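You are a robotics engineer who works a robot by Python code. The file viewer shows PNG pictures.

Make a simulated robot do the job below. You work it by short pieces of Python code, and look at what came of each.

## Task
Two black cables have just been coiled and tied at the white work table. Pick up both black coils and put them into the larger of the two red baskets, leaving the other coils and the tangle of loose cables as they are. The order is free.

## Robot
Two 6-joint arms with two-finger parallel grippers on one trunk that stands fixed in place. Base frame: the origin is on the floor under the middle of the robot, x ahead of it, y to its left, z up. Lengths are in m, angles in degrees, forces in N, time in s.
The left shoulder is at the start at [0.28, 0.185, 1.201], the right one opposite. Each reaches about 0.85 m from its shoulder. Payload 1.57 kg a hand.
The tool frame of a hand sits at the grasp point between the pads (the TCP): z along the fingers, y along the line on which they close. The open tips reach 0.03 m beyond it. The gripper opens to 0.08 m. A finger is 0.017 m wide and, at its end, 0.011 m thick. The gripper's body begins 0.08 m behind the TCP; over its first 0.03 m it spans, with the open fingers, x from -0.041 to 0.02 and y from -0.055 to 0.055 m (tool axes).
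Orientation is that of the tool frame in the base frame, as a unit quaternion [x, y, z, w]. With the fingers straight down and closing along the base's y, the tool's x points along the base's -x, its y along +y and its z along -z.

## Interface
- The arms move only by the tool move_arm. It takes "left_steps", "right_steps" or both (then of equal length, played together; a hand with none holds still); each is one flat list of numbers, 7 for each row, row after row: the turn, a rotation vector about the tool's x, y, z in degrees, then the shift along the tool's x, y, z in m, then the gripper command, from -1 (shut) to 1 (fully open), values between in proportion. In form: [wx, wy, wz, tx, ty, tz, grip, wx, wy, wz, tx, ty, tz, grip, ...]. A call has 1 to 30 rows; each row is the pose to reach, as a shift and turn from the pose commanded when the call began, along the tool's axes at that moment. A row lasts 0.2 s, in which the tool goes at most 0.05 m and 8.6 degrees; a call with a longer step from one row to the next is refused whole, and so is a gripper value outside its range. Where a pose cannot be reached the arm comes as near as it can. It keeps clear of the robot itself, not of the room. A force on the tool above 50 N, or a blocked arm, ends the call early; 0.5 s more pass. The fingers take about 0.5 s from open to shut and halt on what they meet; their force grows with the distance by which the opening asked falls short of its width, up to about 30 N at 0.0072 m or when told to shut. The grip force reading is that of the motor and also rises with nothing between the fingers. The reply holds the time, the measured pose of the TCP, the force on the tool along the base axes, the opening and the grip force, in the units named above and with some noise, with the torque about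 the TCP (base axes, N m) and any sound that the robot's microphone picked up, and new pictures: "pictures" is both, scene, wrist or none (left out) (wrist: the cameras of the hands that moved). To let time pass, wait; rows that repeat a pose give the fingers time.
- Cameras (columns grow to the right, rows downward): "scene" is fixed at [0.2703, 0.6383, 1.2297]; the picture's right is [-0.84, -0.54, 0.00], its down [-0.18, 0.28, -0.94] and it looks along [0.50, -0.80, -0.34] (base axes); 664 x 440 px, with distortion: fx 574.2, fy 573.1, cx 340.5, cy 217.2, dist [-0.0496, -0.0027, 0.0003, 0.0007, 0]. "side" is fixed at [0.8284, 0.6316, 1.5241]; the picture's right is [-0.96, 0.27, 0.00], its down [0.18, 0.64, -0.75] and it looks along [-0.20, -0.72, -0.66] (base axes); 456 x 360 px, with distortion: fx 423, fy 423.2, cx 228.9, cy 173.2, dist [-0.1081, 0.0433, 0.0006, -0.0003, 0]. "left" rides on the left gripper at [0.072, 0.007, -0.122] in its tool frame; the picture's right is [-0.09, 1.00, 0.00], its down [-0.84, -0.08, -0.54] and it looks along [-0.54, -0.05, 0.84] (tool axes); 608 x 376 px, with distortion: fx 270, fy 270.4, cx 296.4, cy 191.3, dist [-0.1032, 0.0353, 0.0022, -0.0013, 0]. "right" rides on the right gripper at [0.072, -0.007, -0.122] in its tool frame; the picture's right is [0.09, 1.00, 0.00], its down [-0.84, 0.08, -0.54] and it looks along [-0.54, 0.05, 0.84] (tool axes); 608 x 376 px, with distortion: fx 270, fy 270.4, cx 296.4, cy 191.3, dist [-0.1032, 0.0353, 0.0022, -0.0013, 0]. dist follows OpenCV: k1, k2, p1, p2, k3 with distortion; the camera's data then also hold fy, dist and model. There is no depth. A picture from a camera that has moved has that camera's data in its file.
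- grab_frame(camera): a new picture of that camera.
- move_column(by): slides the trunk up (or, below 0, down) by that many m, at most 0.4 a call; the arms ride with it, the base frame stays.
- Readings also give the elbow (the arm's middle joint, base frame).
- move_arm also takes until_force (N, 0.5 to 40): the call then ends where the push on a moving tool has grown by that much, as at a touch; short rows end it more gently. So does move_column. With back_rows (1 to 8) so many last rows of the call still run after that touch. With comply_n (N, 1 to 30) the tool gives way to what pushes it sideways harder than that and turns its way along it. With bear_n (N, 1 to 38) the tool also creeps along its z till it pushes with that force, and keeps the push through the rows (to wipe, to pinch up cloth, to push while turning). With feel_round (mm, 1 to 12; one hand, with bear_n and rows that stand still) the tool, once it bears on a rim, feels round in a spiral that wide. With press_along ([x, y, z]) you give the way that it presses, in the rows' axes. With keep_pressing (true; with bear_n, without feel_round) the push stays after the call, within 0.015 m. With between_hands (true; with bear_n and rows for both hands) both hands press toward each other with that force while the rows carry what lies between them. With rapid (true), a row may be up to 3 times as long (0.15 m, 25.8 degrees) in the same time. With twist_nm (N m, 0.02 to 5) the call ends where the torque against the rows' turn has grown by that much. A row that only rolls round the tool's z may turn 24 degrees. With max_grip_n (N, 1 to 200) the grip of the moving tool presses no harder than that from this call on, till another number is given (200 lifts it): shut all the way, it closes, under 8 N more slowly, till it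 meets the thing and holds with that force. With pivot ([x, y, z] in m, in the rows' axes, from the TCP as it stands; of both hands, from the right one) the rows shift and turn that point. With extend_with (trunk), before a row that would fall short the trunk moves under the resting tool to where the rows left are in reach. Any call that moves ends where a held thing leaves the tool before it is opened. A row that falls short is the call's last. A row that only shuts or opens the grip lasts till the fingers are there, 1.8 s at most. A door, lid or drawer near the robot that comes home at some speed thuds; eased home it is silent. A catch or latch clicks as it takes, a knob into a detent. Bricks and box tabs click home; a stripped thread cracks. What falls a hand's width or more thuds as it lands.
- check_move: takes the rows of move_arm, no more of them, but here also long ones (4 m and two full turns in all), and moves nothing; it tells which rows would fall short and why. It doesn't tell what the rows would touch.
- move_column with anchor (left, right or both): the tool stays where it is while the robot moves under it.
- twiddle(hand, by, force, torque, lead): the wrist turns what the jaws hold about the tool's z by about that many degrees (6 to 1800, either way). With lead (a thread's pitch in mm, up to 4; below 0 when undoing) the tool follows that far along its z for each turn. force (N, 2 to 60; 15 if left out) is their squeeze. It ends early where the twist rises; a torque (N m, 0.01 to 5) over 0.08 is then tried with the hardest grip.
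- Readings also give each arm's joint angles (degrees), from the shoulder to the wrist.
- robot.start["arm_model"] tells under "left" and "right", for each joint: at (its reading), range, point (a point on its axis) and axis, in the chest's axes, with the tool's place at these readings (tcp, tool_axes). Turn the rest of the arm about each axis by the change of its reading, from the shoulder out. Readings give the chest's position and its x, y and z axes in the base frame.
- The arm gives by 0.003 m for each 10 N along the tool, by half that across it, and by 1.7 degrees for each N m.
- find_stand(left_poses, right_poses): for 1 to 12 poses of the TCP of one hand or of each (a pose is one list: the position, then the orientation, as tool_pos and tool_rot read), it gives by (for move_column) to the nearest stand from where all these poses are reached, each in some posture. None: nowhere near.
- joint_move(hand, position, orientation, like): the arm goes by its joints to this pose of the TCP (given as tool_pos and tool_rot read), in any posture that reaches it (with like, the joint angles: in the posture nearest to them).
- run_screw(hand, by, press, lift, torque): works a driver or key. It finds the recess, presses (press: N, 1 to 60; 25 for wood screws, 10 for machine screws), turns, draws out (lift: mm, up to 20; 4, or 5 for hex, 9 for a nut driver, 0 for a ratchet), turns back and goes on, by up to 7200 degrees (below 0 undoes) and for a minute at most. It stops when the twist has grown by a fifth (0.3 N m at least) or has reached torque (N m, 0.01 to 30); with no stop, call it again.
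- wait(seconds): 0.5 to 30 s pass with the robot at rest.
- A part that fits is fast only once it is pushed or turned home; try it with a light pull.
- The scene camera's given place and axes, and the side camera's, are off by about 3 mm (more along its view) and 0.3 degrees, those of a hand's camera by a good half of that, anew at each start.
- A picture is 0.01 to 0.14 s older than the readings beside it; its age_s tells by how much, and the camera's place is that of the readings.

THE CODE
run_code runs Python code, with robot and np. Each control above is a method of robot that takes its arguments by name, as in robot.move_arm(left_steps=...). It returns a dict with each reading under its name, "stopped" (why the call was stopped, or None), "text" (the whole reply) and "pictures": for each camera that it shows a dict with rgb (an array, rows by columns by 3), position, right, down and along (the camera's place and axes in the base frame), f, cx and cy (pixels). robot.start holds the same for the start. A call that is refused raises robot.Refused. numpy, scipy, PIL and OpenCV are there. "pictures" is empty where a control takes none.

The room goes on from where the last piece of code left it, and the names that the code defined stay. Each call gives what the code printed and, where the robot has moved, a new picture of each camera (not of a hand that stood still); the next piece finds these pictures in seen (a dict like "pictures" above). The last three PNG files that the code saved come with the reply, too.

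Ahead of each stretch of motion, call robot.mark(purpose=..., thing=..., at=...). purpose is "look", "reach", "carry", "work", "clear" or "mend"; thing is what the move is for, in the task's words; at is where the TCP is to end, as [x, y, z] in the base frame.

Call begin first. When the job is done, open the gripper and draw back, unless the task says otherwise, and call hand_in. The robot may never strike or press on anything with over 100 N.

Request:
begin()

```text
The code runs in /workdir/runs/start0.
time: 0.0
left_tool_pos: [0.5476, 0.267, 1.1597]
left_tool_rot: [0.0, 1.0, 0.0, 0.0]
left_wrist_force: [-0.4, -0.4, 0.5]
left_wrist_torque: [-0.02, 0.01, 0.04]
left_opening: 0.08
left_finger_force: 0.0
left_joint angles: [17.1, -1.9, 0.0, 128.5, 0.0, 53.4, -17.1]
left_elbow: [0.3027, 0.1949, 1.5311]
right_tool_pos: [0.5463, -0.2648, 1.1019]
right_tool_rot: [0.0, 1.0, 0.0, 0.0]
right_wrist_force: [-0.3, -0.3, -0.1]
right_wrist_torque: [0.03, 0.0, 0.04]
right_opening: 0.0802
right_finger_force: 0.1
right_joint angles: [16.7, 4.5, 0.0, 135.0, 0.0, 40.6, -16.7]
right_elbow: [0.336, -0.2013, 1.5267]
trunk travel left (down, up): [-0.796, 0.194]
chest position: [0.2789, -0.0001, 1.2022]
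chest axes: [[1.0, 0.0, -0.0001], [0.0, 1.0, 0.0], [0.0001, 0.0, 1.0]]
at 0 s; pictures: scene, right, left, side
```

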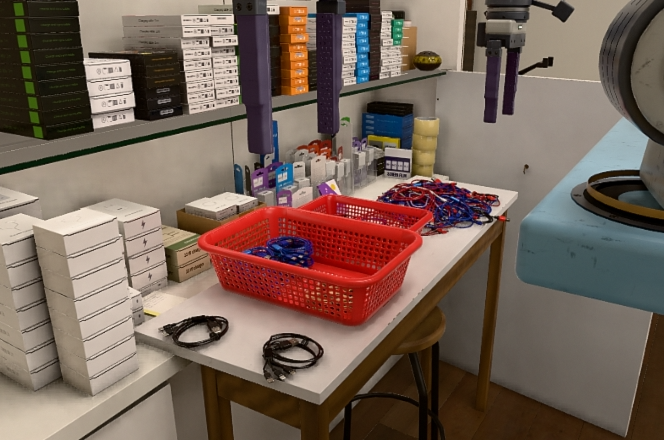

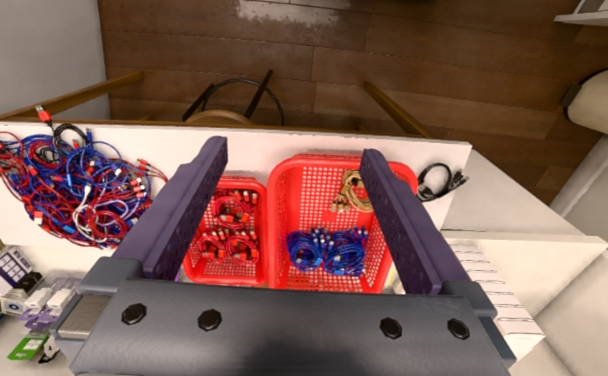

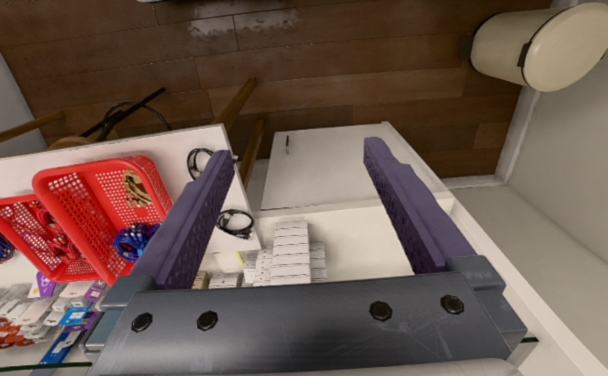

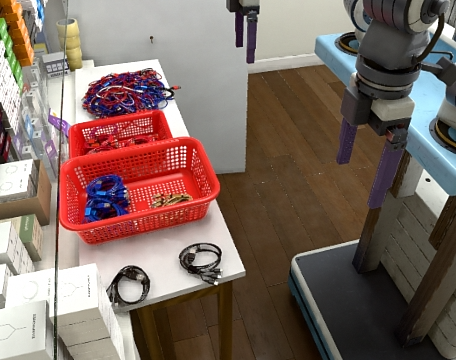

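```python
import cv2
from PIL import Image
S=robot.start
print(S.keys())
P=S['pictures']
for k,v in P.items():
    print(k,{a:(b if a!='rgb' else b.shape) for a,b in v.items()})
print(S['arm_model'])
def crop(p,box,s,name):
    im=Image.fromarray(p['rgb']).crop(box)
    im=im.resize((int(im.width*s),int(im.height*s)),Image.BICUBIC)
    im.save(name)
crop(P['scene'],(120,280,360,420),5,'a.png')
crop(P['side'],(80,220,260,330),6,'b.png')
crop(P['left'],(150,110,310,270),6,'c.png')
```

```text
dict_keys(['stopped', 'text', 'time', 'left_tool_pos', 'left_tool_rot', 'left_wrist_force', 'left_wrist_torque', 'left_opening', 'left_finger_force', 'left_joint angles', 'left_elbow', 'right_tool_pos', 'right_tool_rot', 'right_wrist_force', 'right_wrist_torque', 'right_opening', 'right_finger_force', 'right_joint angles', 'right_elbow', 'trunk travel left (down, up)', 'chest position', 'chest axes', 'pictures', 'arm_model'])
scene {'position': array([0.2703, 0.6383, 1.2297]), 'right': array([-0.8444, -0.5357,  0.    ]), 'down': array([-0.1806,  0.2847, -0.9415]), 'along': array([ 0.5044, -0.795 , -0.3371]), 'f': 574.2, 'cx': 340.5, 'cy': 217.2, 'fy': 573.1, 'dist': array([-0.0496, -0.0027,  0.0003,  0.0007,  0.    ]), 'model': 'radial', 'age_s': 0.112, 'rgb': (440, 664, 3)}
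right {'position': array([ 0.4723, -0.2712,  1.2235]), 'right': array([-9.230e-02,  9.957e-01,  8.000e-04]), 'down': array([0.8373, 0.0772, 0.5413]), 'along': array([ 0.539 ,  0.0506, -0.8408]), 'f': 270.0, 'cx': 296.4, 'cy': 191.3, 'fy': 270.4, 'dist': array([-0.1032,  0.0353,  0.0022, -0.0013,  0.    ]), 'model': 'radial', 'age_s': 0.124, 'rgb': (376, 608, 3)}
left {'position': array([0.4759, 0.2744, 1.2831]), 'right': array([ 9.320e-02,  9.956e-01, -3.000e-04]), 'down': array([ 0.8368, -0.0781,  0.5417]), 'along': array([ 0.5394, -0.0508, -0.8405]), 'f': 270.0, 'cx': 296.4, 'cy': 191.3, 'fy': 270.4, 'dist': array([-0.1032,  0.0353,  0.0022, -0.0013,  0.    ]), 'model': 'radial', 'age_s': 0.127, 'rgb': (376, 608, 3)}
side {'position': array([0.8284, 0.6316, 1.5241]), 'right': array([-0.9641,  0.2655,  0.    ]), 'down': array([ 0.1751,  0.6358, -0.7517]), 'along': array([-0.1996, -0.7248, -0.6595]), 'f': 423.0, 'cx': 228.9, 'cy': 173.2, 'fy': 423.2, 'dist': array([-0.1081,  0.0433,  0.0006, -0.0003,  0.    ]), 'model': 'radial', 'age_s': 0.12, 'rgb': (360, 456, 3)}
{'left': {'at': [17.09, -1.88, 0.0, 128.49, 0.0, 53.39, -17.1], 'range': [[-112.0, 112.0], [-18.0, 155.0], [0.0, 0.0], [2.0, 147.0], [-164.0, 164.0], [-115.0, 115.0], [-172.0, 172.0]], 'point': [[-0.0001, 0.185, -0.0999], [-0.0001, 0.185, 0.0001], [-0.0032, 0.1841, 0.0986], [0.0235, 0.1923, 0.3297], [0.1153, 0.2205, 0.3026], [0.2673, 0.2672, 0.1844], [0.2673, 0.2672, 0.1144]], 'axis': [[-0.0001, 0.0, 1.0], [-0.2939, 0.9558, 0.0], [0.0, 0.0, 0.0], [-0.2939, 0.9558, 0.0], [-0.7673, -0.236, 0.5963], [-0.2939, 0.9558, 0.0], [-0.0001, 0.0, 1.0]], 'slides': [False, False, False, False, False, False, False], 'tcp': [0.2673, 0.2672, -0.0406], 'tool_axes': [[-1.0, 0.0001, -0.0001], [0.0001, 1.0, 0.0], [0.0001, 0.0, -1.0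]]}, 'right': {'at': [16.7, 4.46, 0.0, 134.95, 0.0, 40.59, -16.71], 'range': [[-112.0, 112.0], [-18.0, 155.0], [0.0, 0.0], [2.0, 147.0], [-164.0, 164.0], [-115.0, 115.0], [-172.0, 172.0]], 'point': [[-0.0001, -0.185, -0.0999], [-0.0001, -0.185, 0.0001], [0.0072, -0.1872, 0.0984], [0.0582, -0.2025, 0.325], [0.1422, -0.2277, 0.2773], [0.2657, -0.2647, 0.1268], [0.2657, -0.2648, 0.0568]], 'axis': [[0.0001, 0.0, -1.0], [0.2874, 0.9578, 0.0], [0.0, 0.0, 0.0], [0.2874, 0.9578, 0.0], [0.6233, -0.187, -0.7593], [0.2874, 0.9578, 0.0], [0.0002, -0.0001, -1.0]], 'slides': [False, False, False, False, False, False, False], 'tcp': [0.2657, -0.2648, -0.0982], 'tool_axes': [[-1.0, -0.0001, -0.0002], [-0.0001, 1.0, -0.0001], [0.0002, -0.0001, -1.0]]}}
at 0 s; pictures: a.png, b.png, c.png
```

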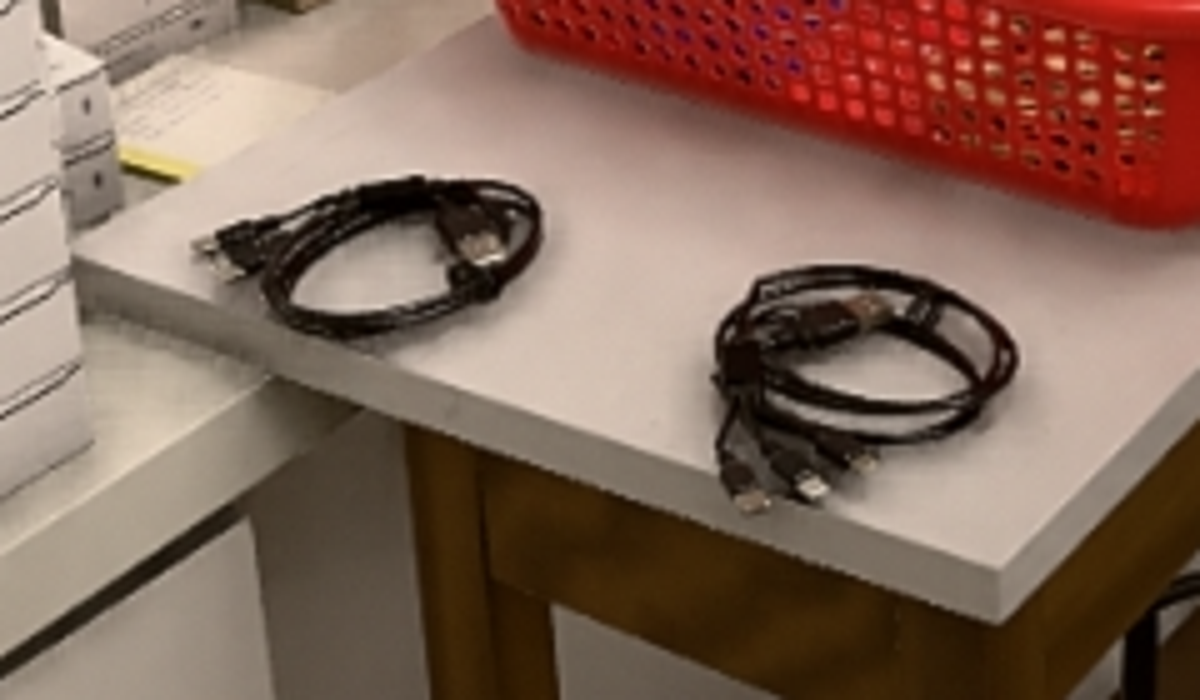

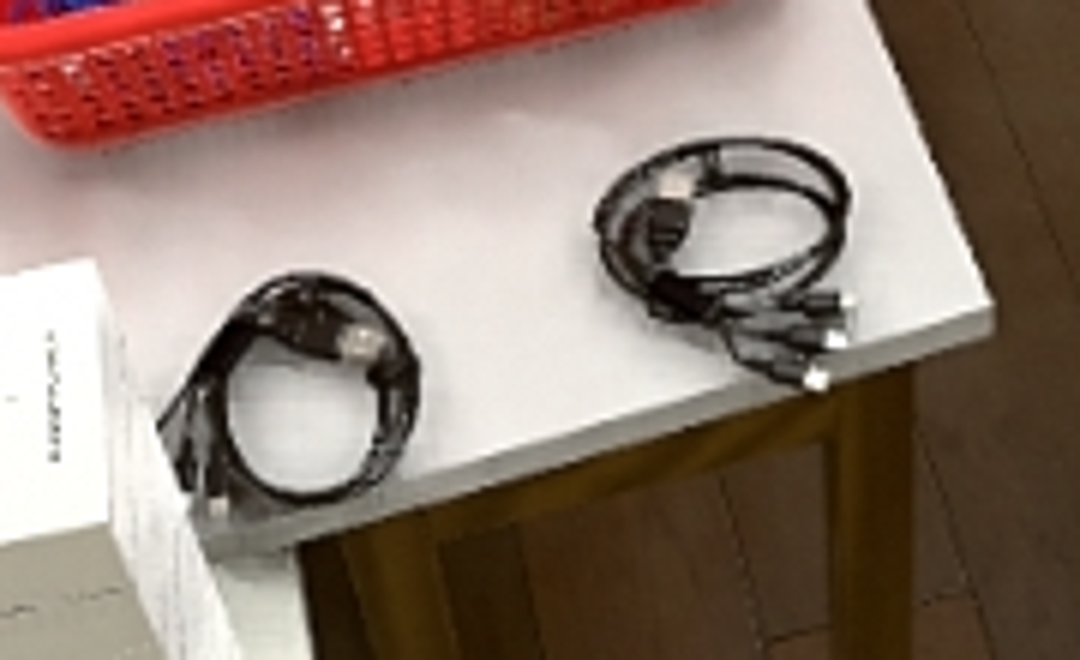

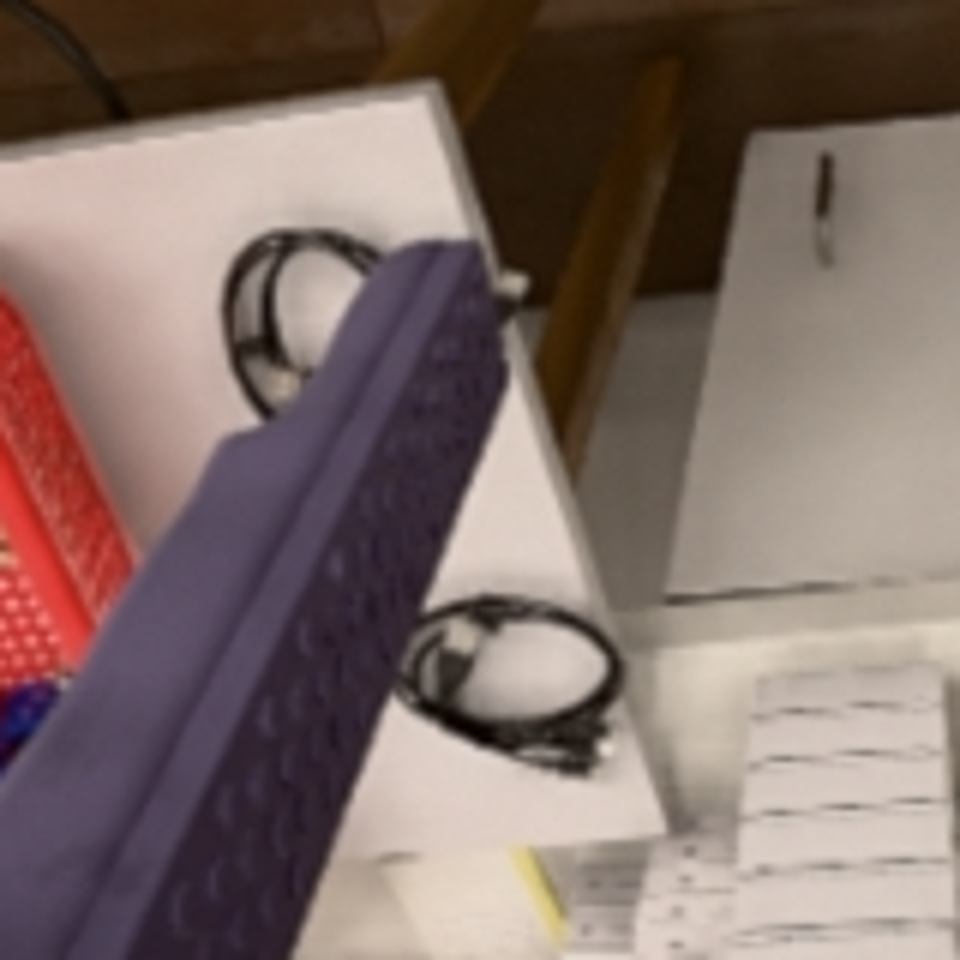

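```python
def KK(p): return np.array([[p['f'],0,p['cx']],[0,p.get('fy',p['f']),p['cy']],[0,0,1]])
def Rw(p): return np.array([p['right'],p['down'],p['along']]).T
def ray(p,uv):
    n=cv2.undistortPointsIter(np.array([[uv]],float),KK(p),np.array(p['dist'],float),None,None,(3,100,1e-9))[0,0]
    d=Rw(p)@np.array([n[0],n[1],1]); return np.array(p['position']),d/np.linalg.norm(d)
def proj(p,X):
    X=np.atleast_2d(X).astype(float); c=(X-p['position'])@Rw(p)
    return cv2.projectPoints(c,np.zeros(3),np.zeros(3),KK(p),np.array(p['dist'],float))[0][:,0]
def tri(obs):
    A=np.zeros((3,3));b=np.zeros(3)
    for p,uv in obs:
        o,d=ray(p,uv);M=np.eye(3)-np.outer(d,d);A+=M;b+=M@o
    X=np.linalg.solve(A,b)
    return X.round(4),[(proj(p,X)[0]-uv).round(1) for p,uv in obs]
def onz(p,uv,z):
    o,d=ray(p,uv);return (o+d*(z-o[2])/d[2]).round(4)
def un(box,s,uv): return (box[0]+(uv[0]+.5)/s-.5,box[1]+(uv[1]+.5)/s-.5)
a=lambda *uv:(P['scene'],un((120,280),5,uv))
b=lambda *uv:(P['side'],un((80,220),6,uv))
c=lambda *uv:(P['left'],un((150,110),6,uv))
print('corner near',tri([a(1001,570),b(992,303),c(428,95)]))
print('corner near',tri([a(1001,570),b(992,303)]))
print('corner far',tri([a(65,250),c(665,832)]))
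print('usb A',tri([a(868,310),b(678,185),c(285,383)]))
print('usb B',tri([a(482,247),b(360,343),c(462,637)]))
print('tie B',tri([a(475,282),b(392,375),c(488,612)]))
print('plug',tri([a(752,500),b(817,378),c(514,285)]))
crop(P['scene'],(180,170,450,340),4,'a.png')
crop(P['side'],(40,100,240,260),5,'b.png')
crop(P['right'],(250,130,490,310),5,'c.png')
```

```text
corner near (array([0.6451, 0.0993, 0.7402]), [array([ 0.5, -1.6]), array([-0.2,  1.1]), array([-0.3, -0.5])])
corner near (array([0.6446, 0.0985, 0.7393]), [array([ 1.1, -1.3]), array([-0.1,  1. ])])
corner far (array([1.01  , 0.122 , 0.7319]), [array([-0.2, -0.1]), array([-0.1, -0.1])])
usb A (array([0.7479, 0.0206, 0.7479]), [array([ 1., -2.]), array([-0.4,  1.3]), array([-0. , -0.6])])
usb B (array([0.8746, 0.0605, 0.7482]), [array([ 0.7, -1.1]), array([-0.3,  0.7]), array([ 0.1, -0.3])])
tie B (array([0.8652, 0.0737, 0.7446]), [array([ 0.7, -0.9]), array([-0.4,  0.4]), array([ 0.3, -0.4])])
plug (array([0.7172, 0.117 , 0.746 ]), [array([ 0.7, -1.6]), array([-0.5,  0.8]), array([ 0.1, -0.7])])
at 0 s; pictures: a.png, b.png, c.png
```

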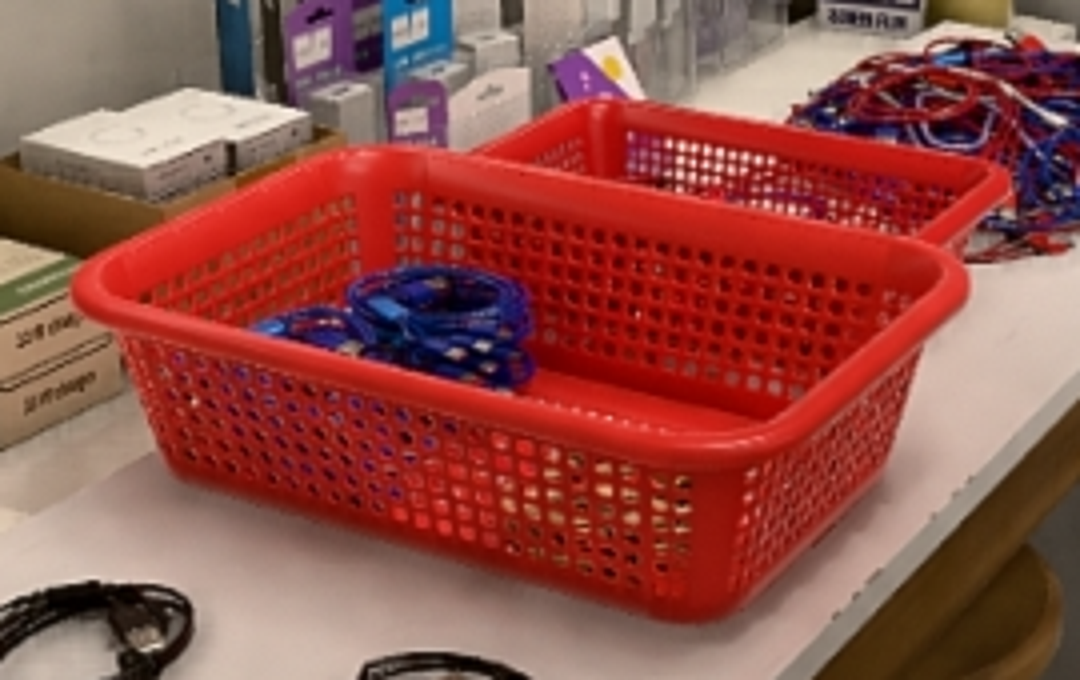

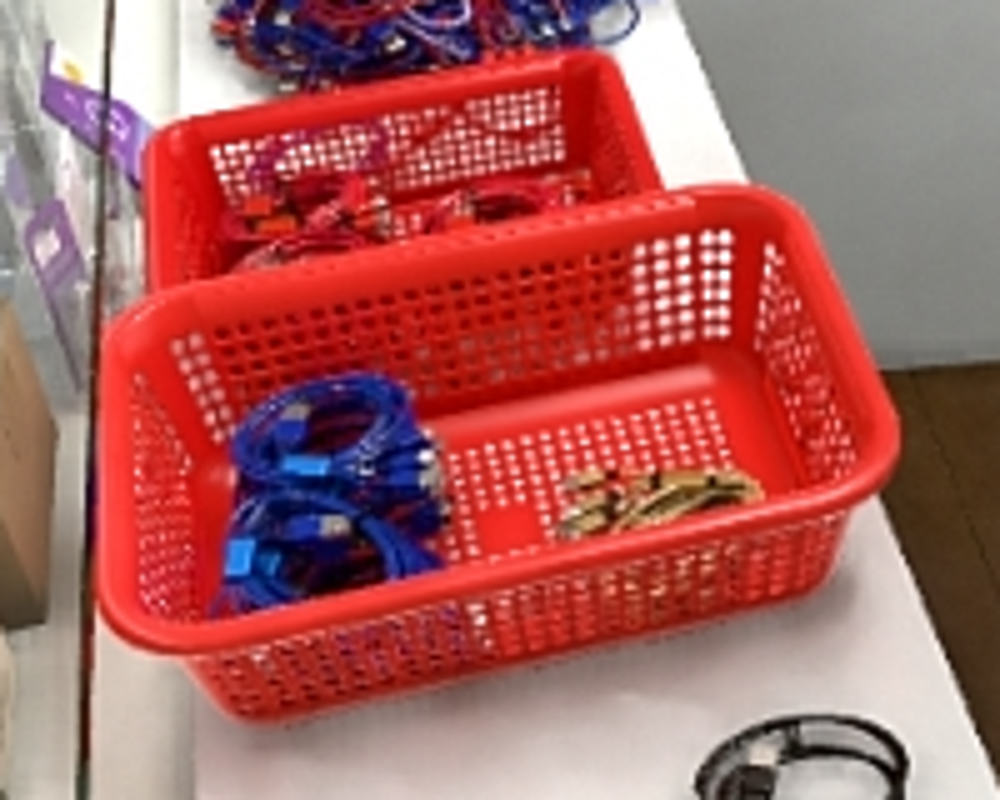

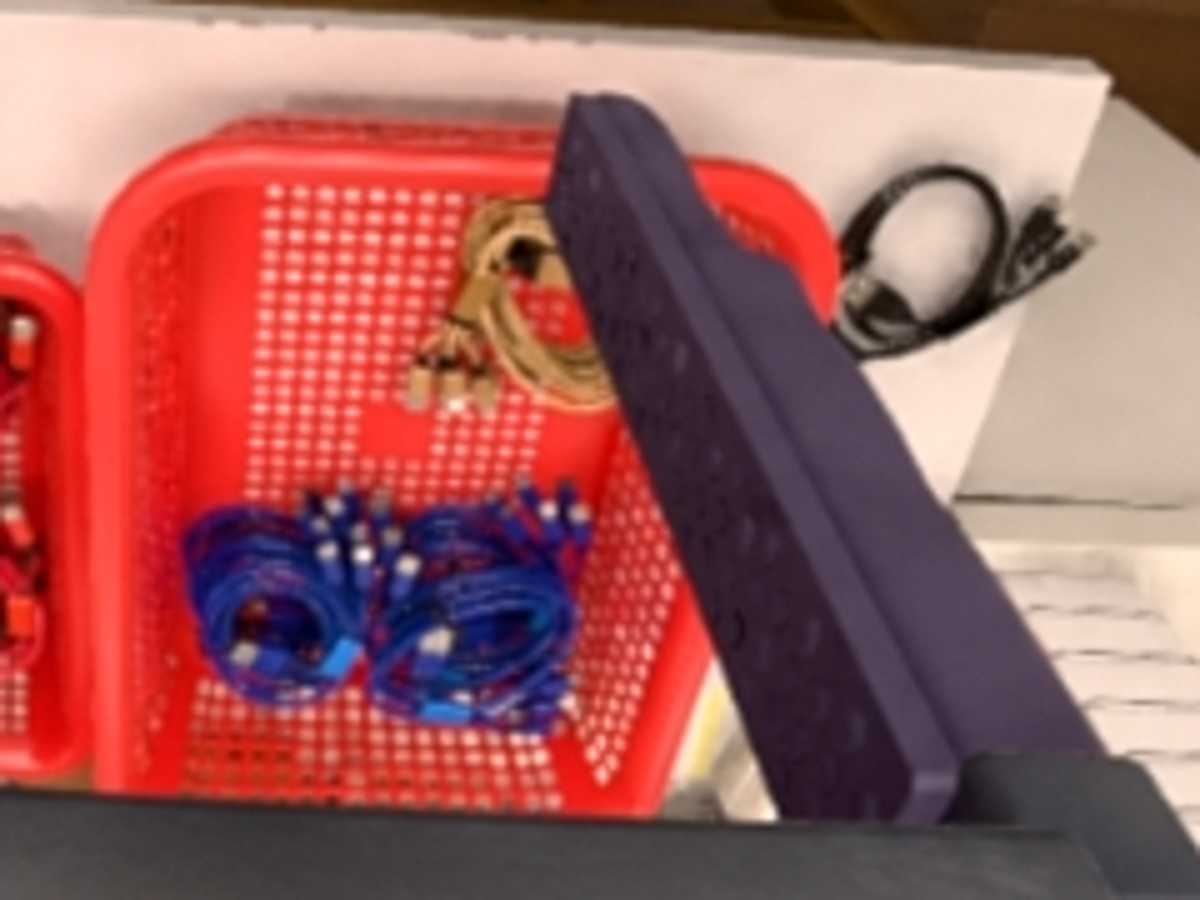

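```python
def ortho(p,z,x0,x1,y0,y1,res,step=0.05):
    # picture: up = +x, left = +y
    xs=np.arange(x1,x0,-res);ys=np.arange(y1,y0,-res)
    X,Y=np.meshgrid(xs,ys,indexing='ij')
    pts=np.stack([X,Y,np.full_like(X,z)],-1).reshape(-1,3)
    cc=(pts-p['position'])@Rw(p)
    x=cc[:,0]/cc[:,2];y=cc[:,1]/cc[:,2];r2=x*x+y*y;k1,k2,p1,p2,k3=p['dist']
    f=1+k1*r2+k2*r2*r2
    u=p['f']*(x*f+2*p1*x*y+p2*(r2+2*x*x))+p['cx'];v=p['fy']*(y*f+p1*(r2+2*y*y)+2*p2*x*y)+p['cy']
    u[cc[:,2]<=0]=-10
    im=cv2.remap(p['rgb'],u.reshape(X.shape).astype('f4'),v.reshape(X.shape).astype('f4'),cv2.INTER_CUBIC)
    ov=im.copy()
    for gx in np.arange(np.ceil(x0/step)*step,x1,step):
        r=int(round((x1-gx)/res));cv2.line(ov,(0,r),(im.shape[1],r),(0,255,0),1)
    for gy in np.arange(np.ceil(y0/step)*step,y1,step):
        cidx=int(round((y1-gy)/res));cv2.line(ov,(cidx,0),(cidx,im.shape[0]),(0,255,0),1)
    im=cv2.addWeighted(ov,.35,im,.65,0)
    for gx in np.arange(np.ceil(x0/step)*step,x1,step):
        r=int(round((x1-gx)/res));cv2.putText(im,'%.2f'%gx,(0,r-2),0,.4,(0,150,255),1)
    for gy in np.arange(np.ceil(y0/step)*step,y1,step):
        cidx=int(round((y1-gy)/res));cv2.putText(im,'%.2f'%gy,(cidx+1,11),0,.4,(0,150,255),1)
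    return im
Image.fromarray(np.hstack([ortho(P[k],0.845,0.58,1.1,-0.4,0.05,0.001) for k in ['scene','side','right','left']])).save('a.png')
Image.fromarray(np.hstack([ortho(P[k],0.747,0.62,1.05,-0.05,0.2,0.0005) for k in ['scene','side','right','left']])).save('b.png')
crop(P['scene'],(0,0,340,440),2.6,'c.png')
```

```text
at 0 s; pictures: a.png, b.png, c.png
```

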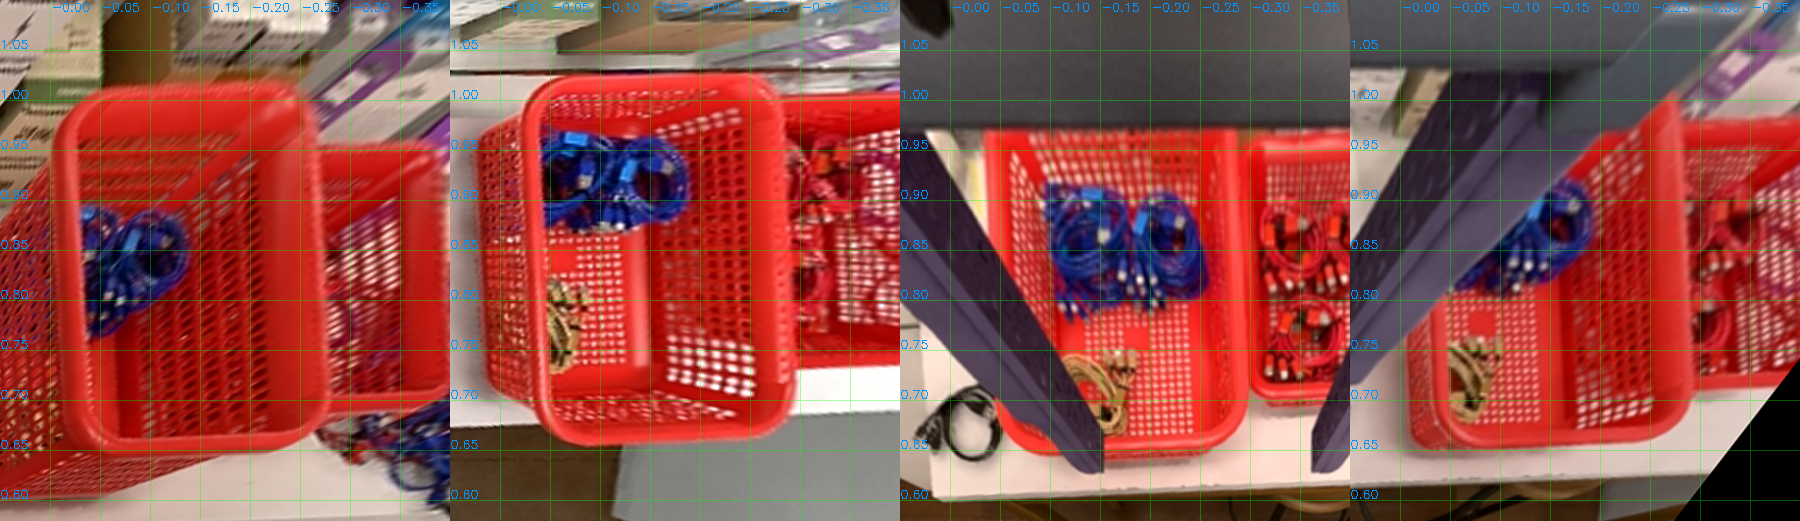

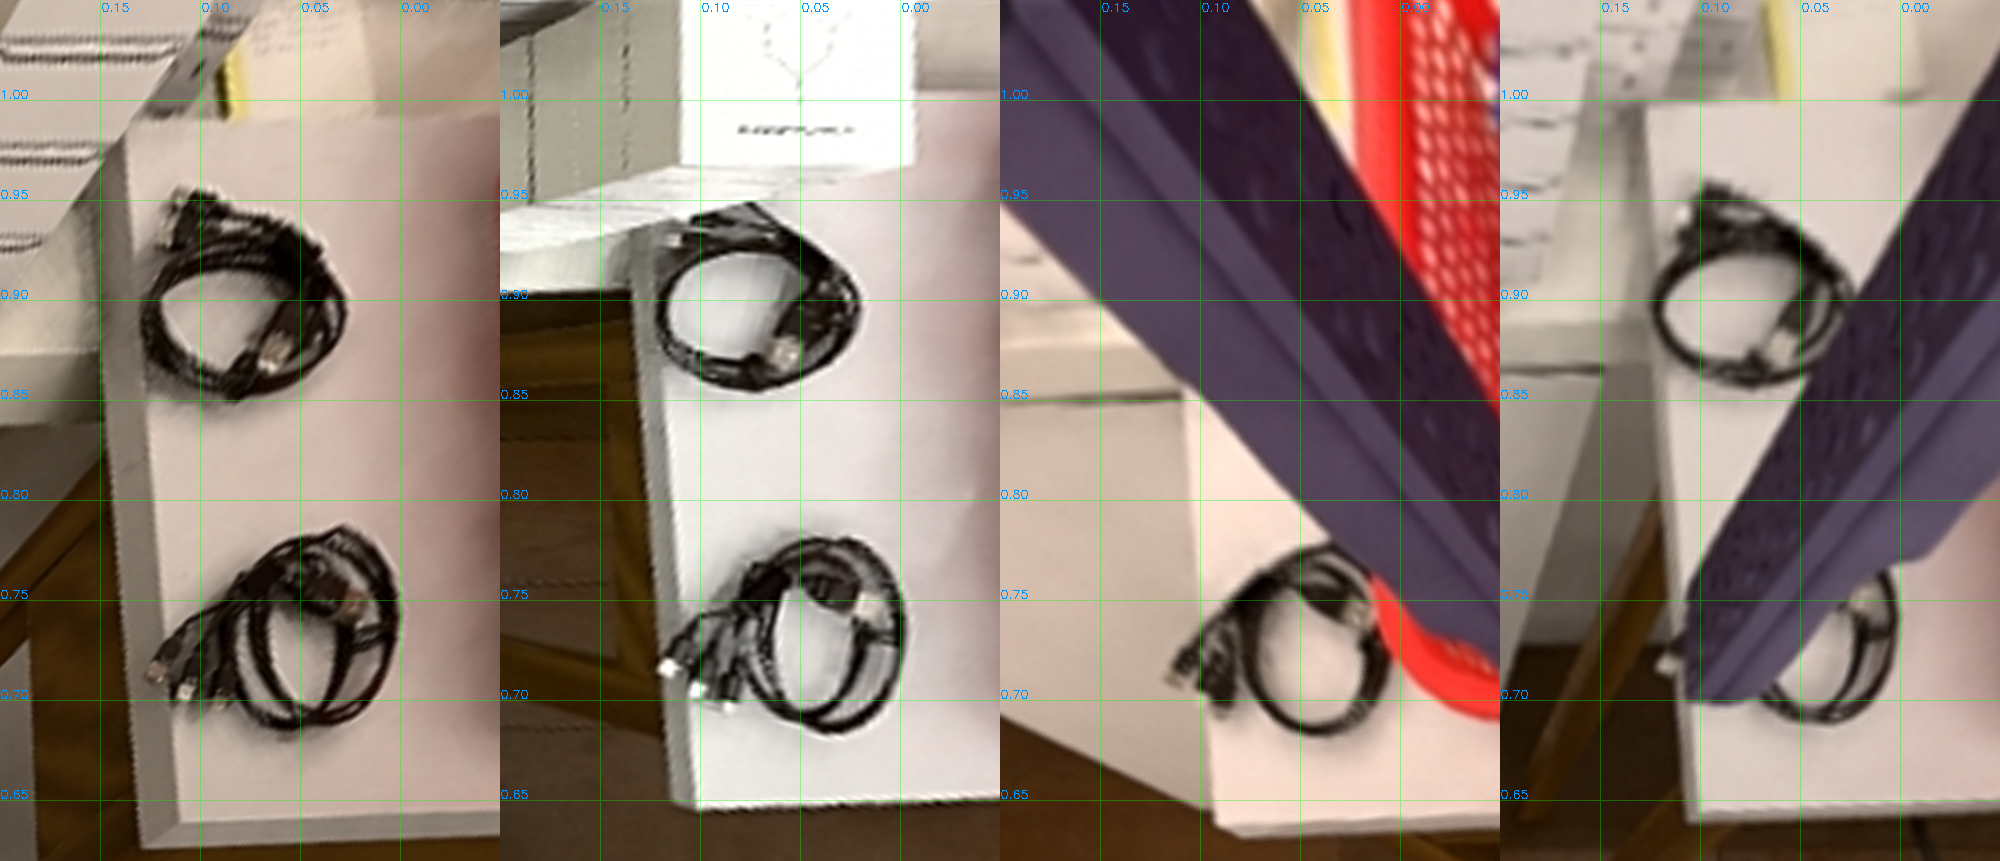

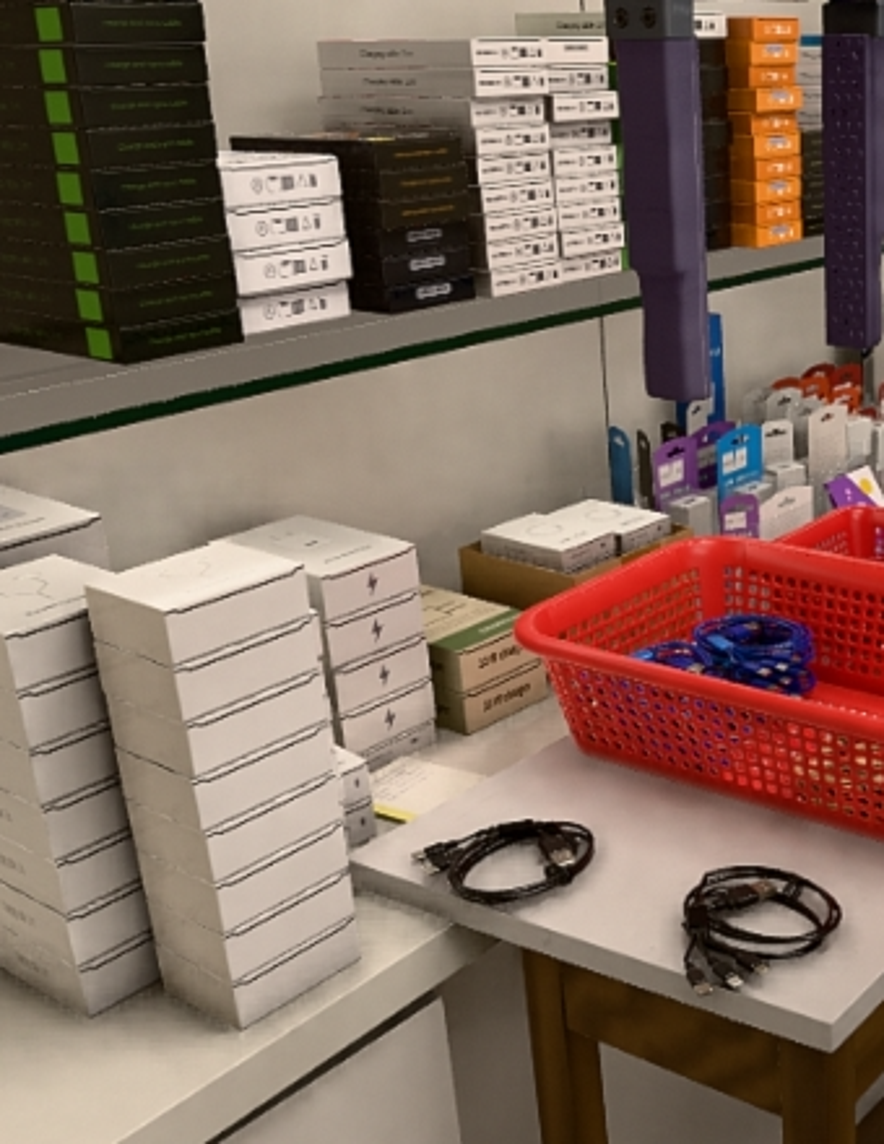

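```python
s2=lambda *uv:(P['scene'],un((0,0),2.6,uv))
print('stack',tri([s2(303,565),b(95,262)]),tri([s2(165,612),b(108,520)]))
def plane(p,u1,u2):
    o,d1=ray(p,u1);_,d2=ray(p,u2);n=np.cross(d1,d2);n/=np.linalg.norm(n);return n,n@o
n1,d1=plane(P['scene'],s2(0,442)[1],s2(820,262)[1])
n2,d2=plane(P['side'],un((40,100),5,(108,10)),un((40,100),5,(83,780)))
for y in(.3,0,-.3):
    print('shelf',np.linalg.solve(np.array([n1,n2,[0,1,0]]),[d1,d2,y]))
r_=lambda *uv:(P['right'],un((250,130),5,uv))
print('corner',tri([a(1001,570),b(992,303),c(428,95),r_(1110,78)]))
print('usbA',tri([a(868,310),b(678,185),c(285,383),r_(858,293)]))
Image.fromarray(np.hstack([ortho(P[k],0.748,0.62,1.05,-0.35,0.0,0.0006) for k in ['side','right','left']])).save('a.png')
for z,nm in((0.735,'b.png'),(0.74,'c.png')):
    Image.fromarray(np.hstack([ortho(P[k],z,0.62,1.05,-0.05,0.2,0.0005) for k in ['scene','side','right','left']])).save(nm)
```

```text
stack (array([0.9286, 0.1771, 0.9658]), [array([ 1.1, -1. ]), array([-0.2,  1.2])]) (array([0.9291, 0.2582, 0.9654]), [array([ 1.1, -0.9]), array([-0.1,  1.2])])
shelf [0.96469578 0.3        1.05639671]
shelf [0.9678761  0.         1.05538126]
shelf [ 0.97105642 -0.3         1.05436582]
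corner (array([0.6442, 0.0988, 0.739 ]), [array([ 1.3, -0.9]), array([0.1, 1.2]), array([-0.5, -1.1]), array([-0.3,  1.7])])
usbA (array([0.747 , 0.0212, 0.7481]), [array([ 1.2, -1.8]), array([0. , 1.4]), array([ 0.1, -0.9]), array([-0.4,  1. ])])
at 0 s; pictures: a.png, b.png, c.png
```

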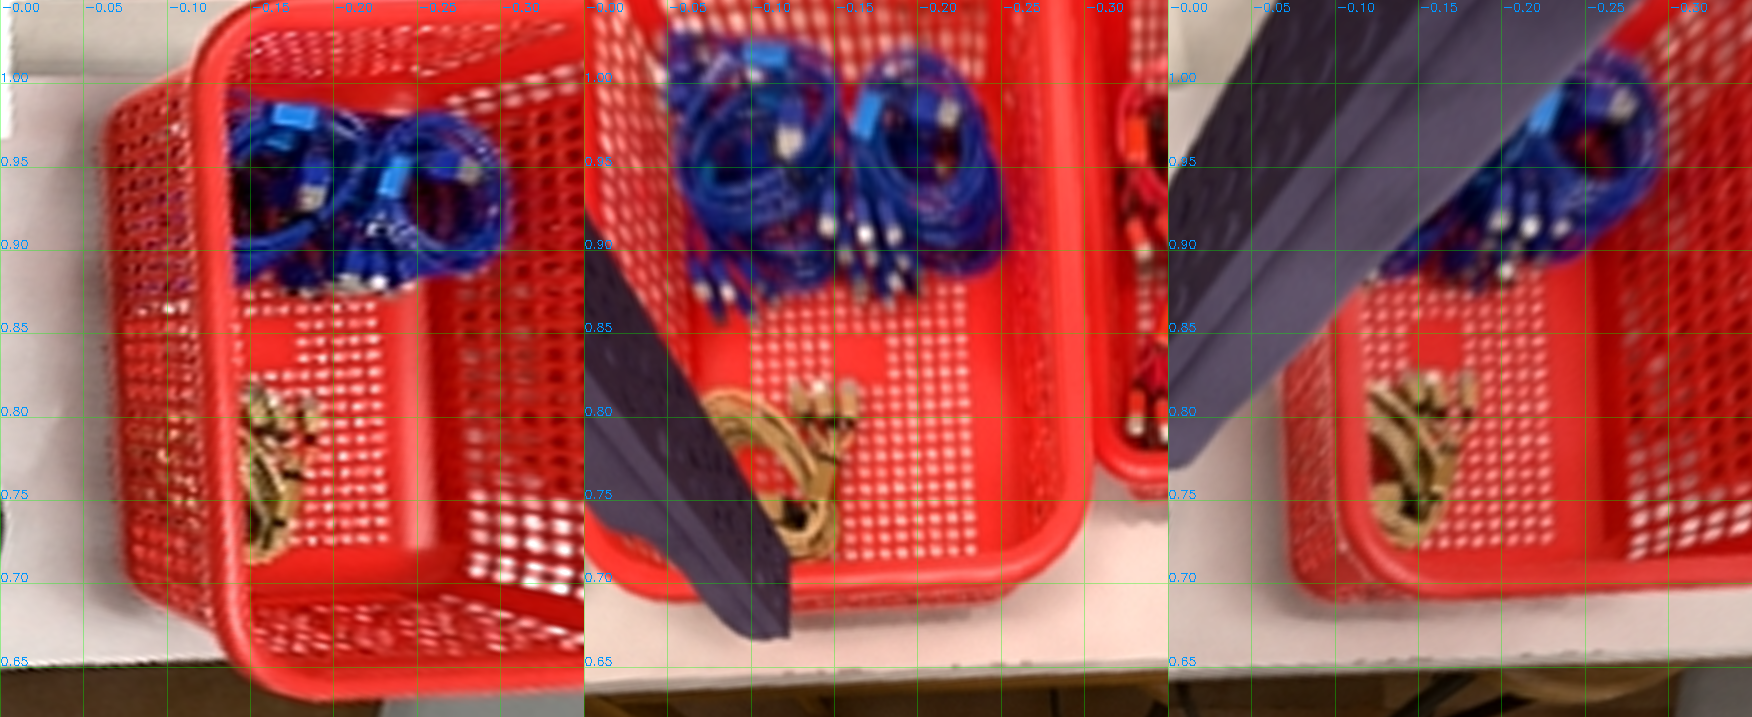

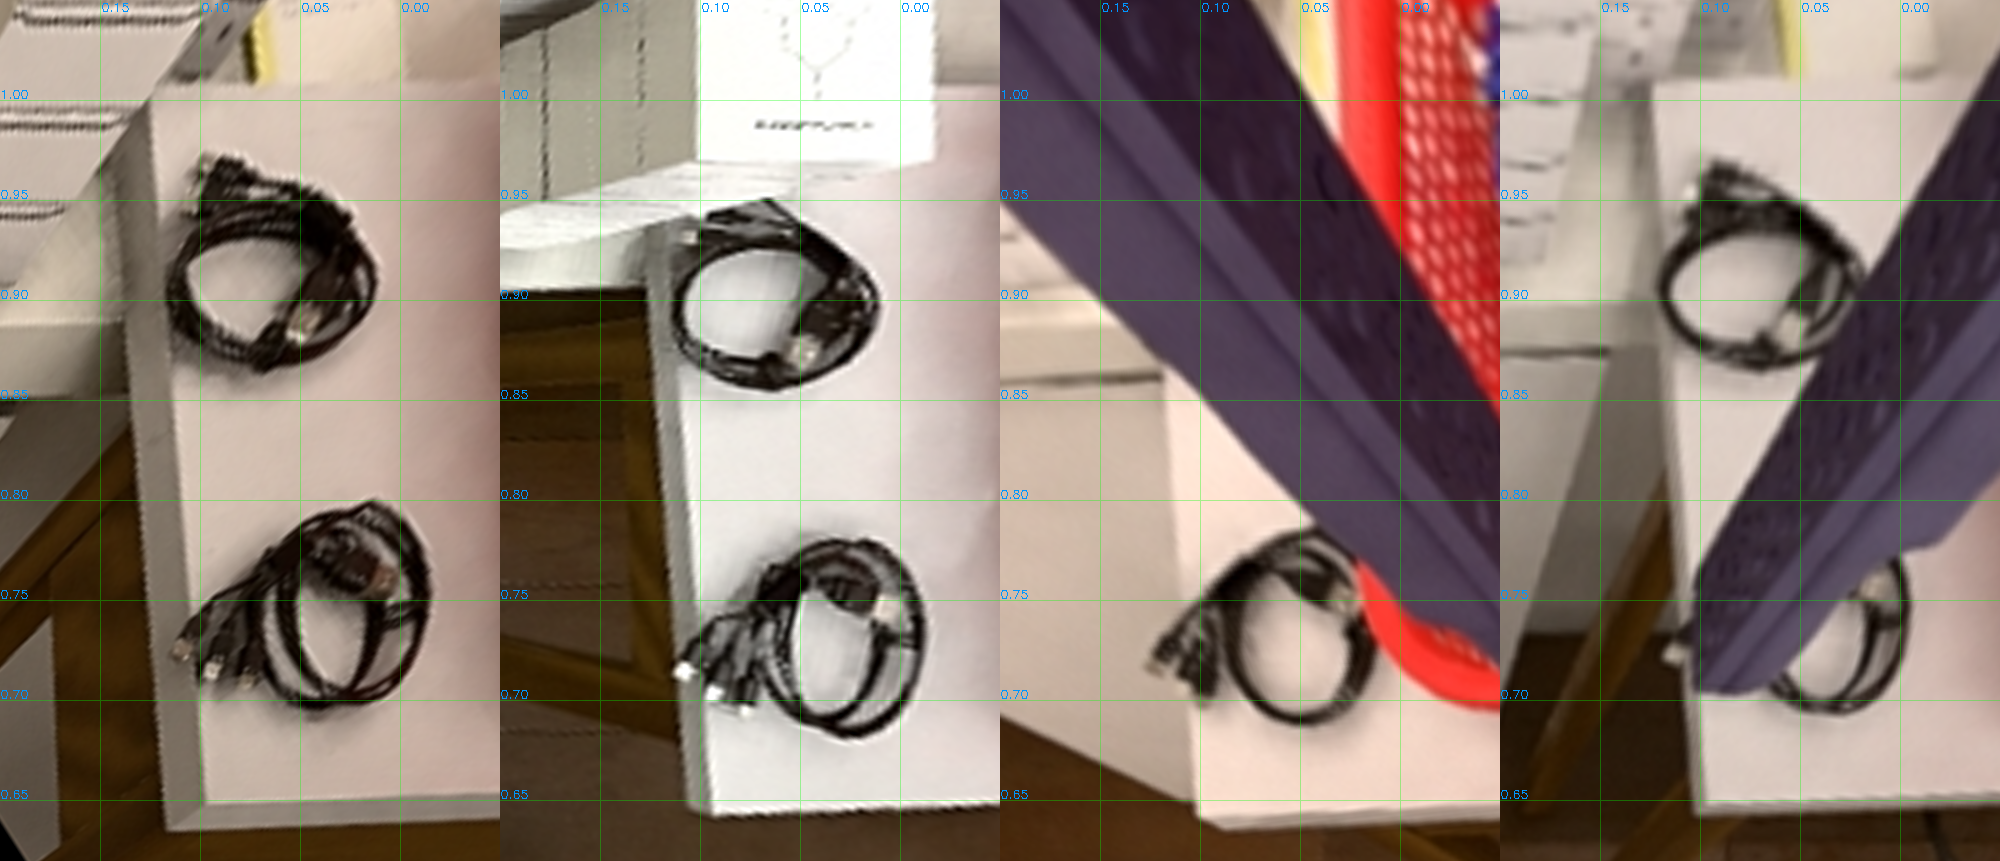

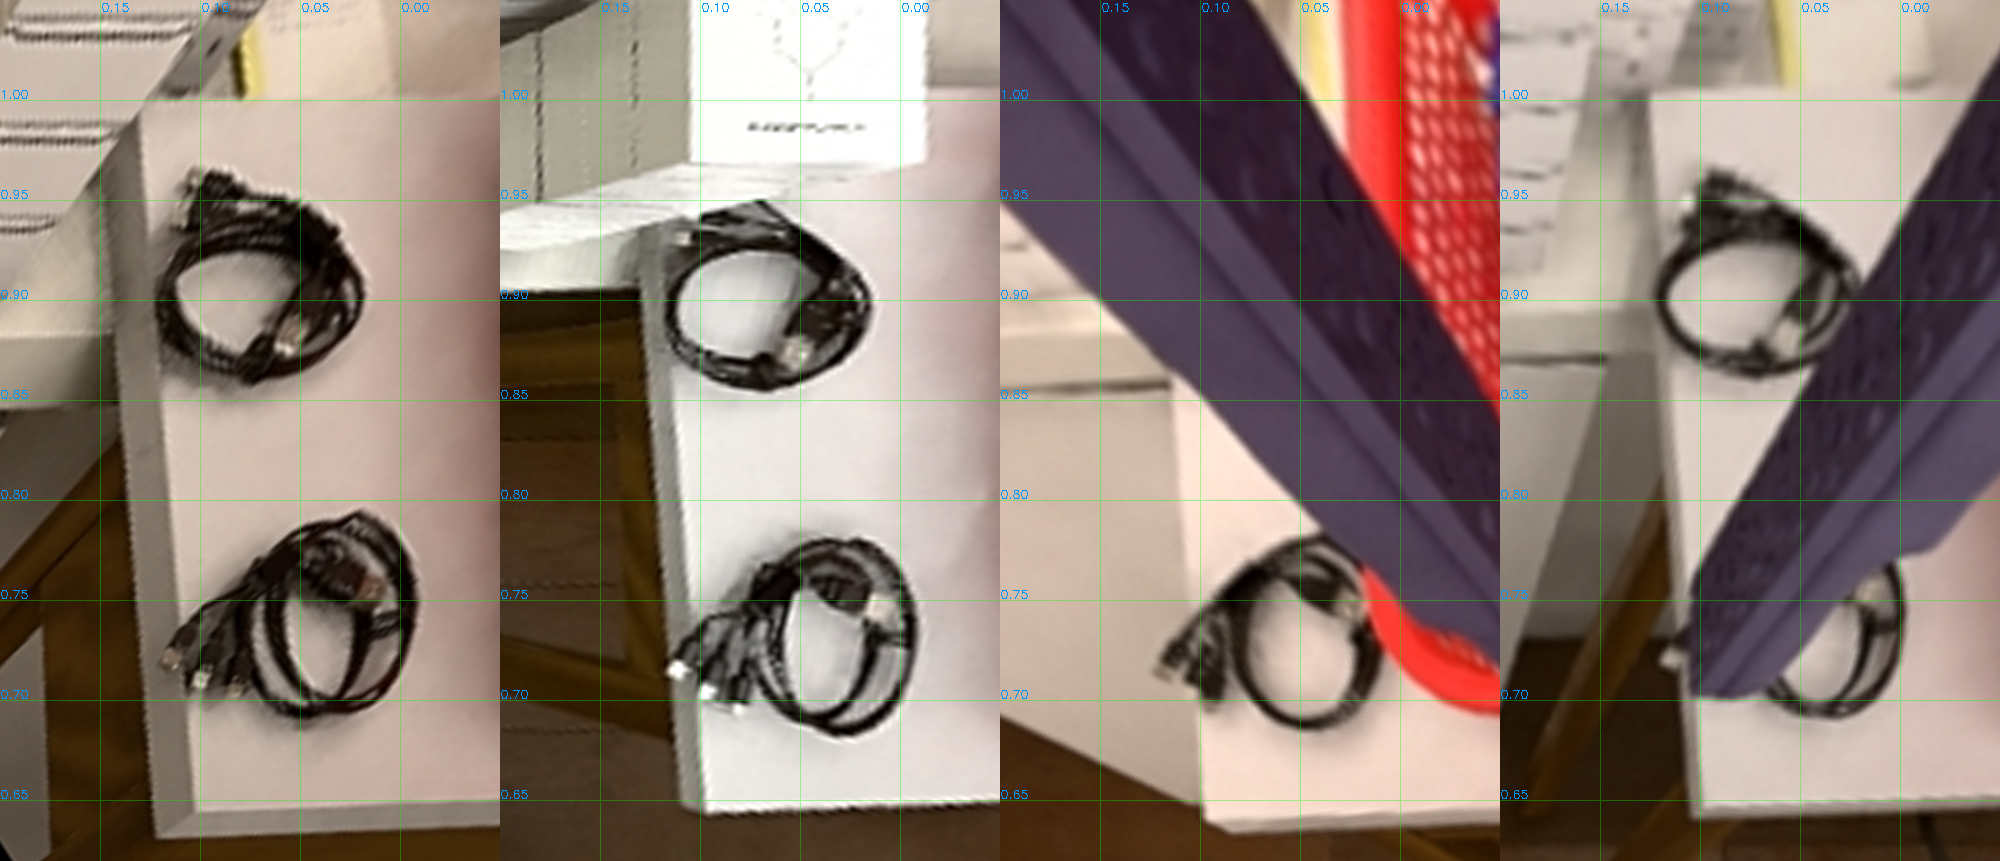

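```python
from scipy.spatial.transform import Rotation as Ro, Slerp
from scipy.interpolate import BSpline
R0=Ro.from_quat([0,1,0,0])
def ori(yaw,tilt=0,az=0):
    # fingers lean by tilt toward azimuth az
    ax=np.array([np.sin(np.radians(az)),-np.cos(np.radians(az)),0])
    return Ro.from_rotvec(ax*np.radians(tilt))*Ro.from_euler('z',yaw,degrees=True)*R0
def pose(p,R): return [float(v) for v in p]+[float(v) for v in R.as_quat()]
print(ori(0,10,0).apply([0,0,1]))
RP=[pose([0.691,0.058,0.771],ori(62)),pose([0.72,-0.08,0.93],ori(80)),pose([0.757,-0.231,0.776],ori(102))]
for t in (0,6,9):
    LP=[pose([0.866,0.095,0.771],ori(64)),pose([0.85,0.08,0.92],ori(64)),pose([0.785,-0.172,0.92],ori(29,t,-35)),pose([0.785,-0.172,0.79],ori(29,t,-35))]
    print(t,robot.find_stand(left_poses=LP)['text'])
print(robot.find_stand(right_poses=RP)['text'])
```

```text
[ 0.17364818  0.         -0.98480775]
0 by: None
6 by: None
9 by: None
by: -0.1
at 0 s; pictures: scene, side
```

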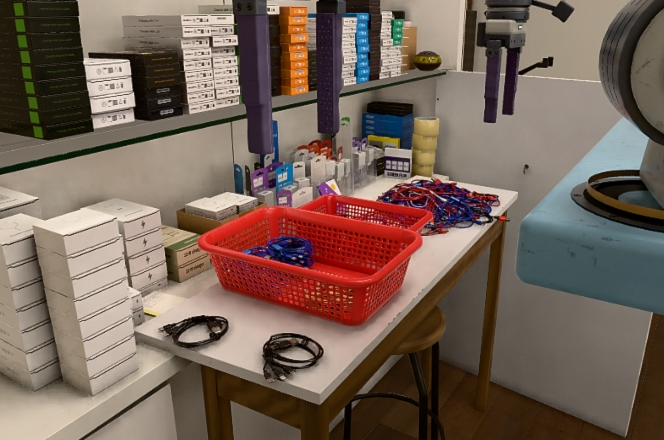

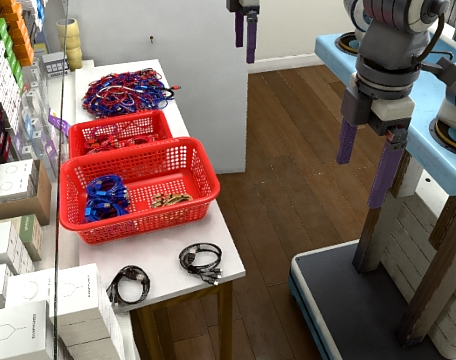

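```python
for nm,p,yaw,az in (('pick',[0.866,0.095,0.771],64,-10),('up',[0.85,0.08,0.92],64,-10),('over',[0.785,-0.172,0.92],29,-35),('place',[0.785,-0.172,0.79],29,-35)):
    print('L',nm,[(t,robot.find_stand(left_poses=[pose(p,ori(yaw,t,az))])['text']) for t in (0,5,10,15,20)])
for nm,p,yaw,az in (('pick',[0.866,0.095,0.771],64,25),('pick',[0.862,0.08,0.771],90,25),('up',[0.85,0.08,0.92],64,25),('place',[0.785,-0.172,0.79],29,0)):
    print('R',nm,[(t,robot.find_stand(right_poses=[pose(p,ori(yaw,t,az))])['text']) for t in (0,5,10,15,20)])
```

```text
L pick [(0, 'by: None'), (5, 'by: -0.2'), (10, 'by: -0.2'), (15, 'by: -0.2'), (20, 'by: -0.2')]
L up [(0, 'by: 0.0'), (5, 'by: 0.0'), (10, 'by: 0.0'), (15, 'by: 0.0'), (20, 'by: 0.0')]
L over [(0, 'by: None'), (5, 'by: None'), (10, 'by: 0.0'), (15, 'by: 0.0'), (20, 'by: 0.0')]
L place [(0, 'by: None'), (5, 'by: None'), (10, 'by: -0.2'), (15, 'by: -0.2'), (20, 'by: -0.2')]
R pick [(0, 'by: None'), (5, 'by: None'), (10, 'by: None'), (15, 'by: -0.2'), (20, 'by: -0.2')]
R pick [(0, 'by: None'), (5, 'by: None'), (10, 'by: None'), (15, 'by: -0.2'), (20, 'by: -0.2')]
R up [(0, 'by: None'), (5, 'by: None'), (10, 'by: 0.0'), (15, 'by: 0.0'), (20, 'by: 0.0')]
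R place [(0, 'by: -0.2'), (5, 'by: -0.1'), (10, 'by: 0.0'), (15, 'by: 0.0'), (20, 'by: 0.0')]
at 0 s; pictures: scene, side
```

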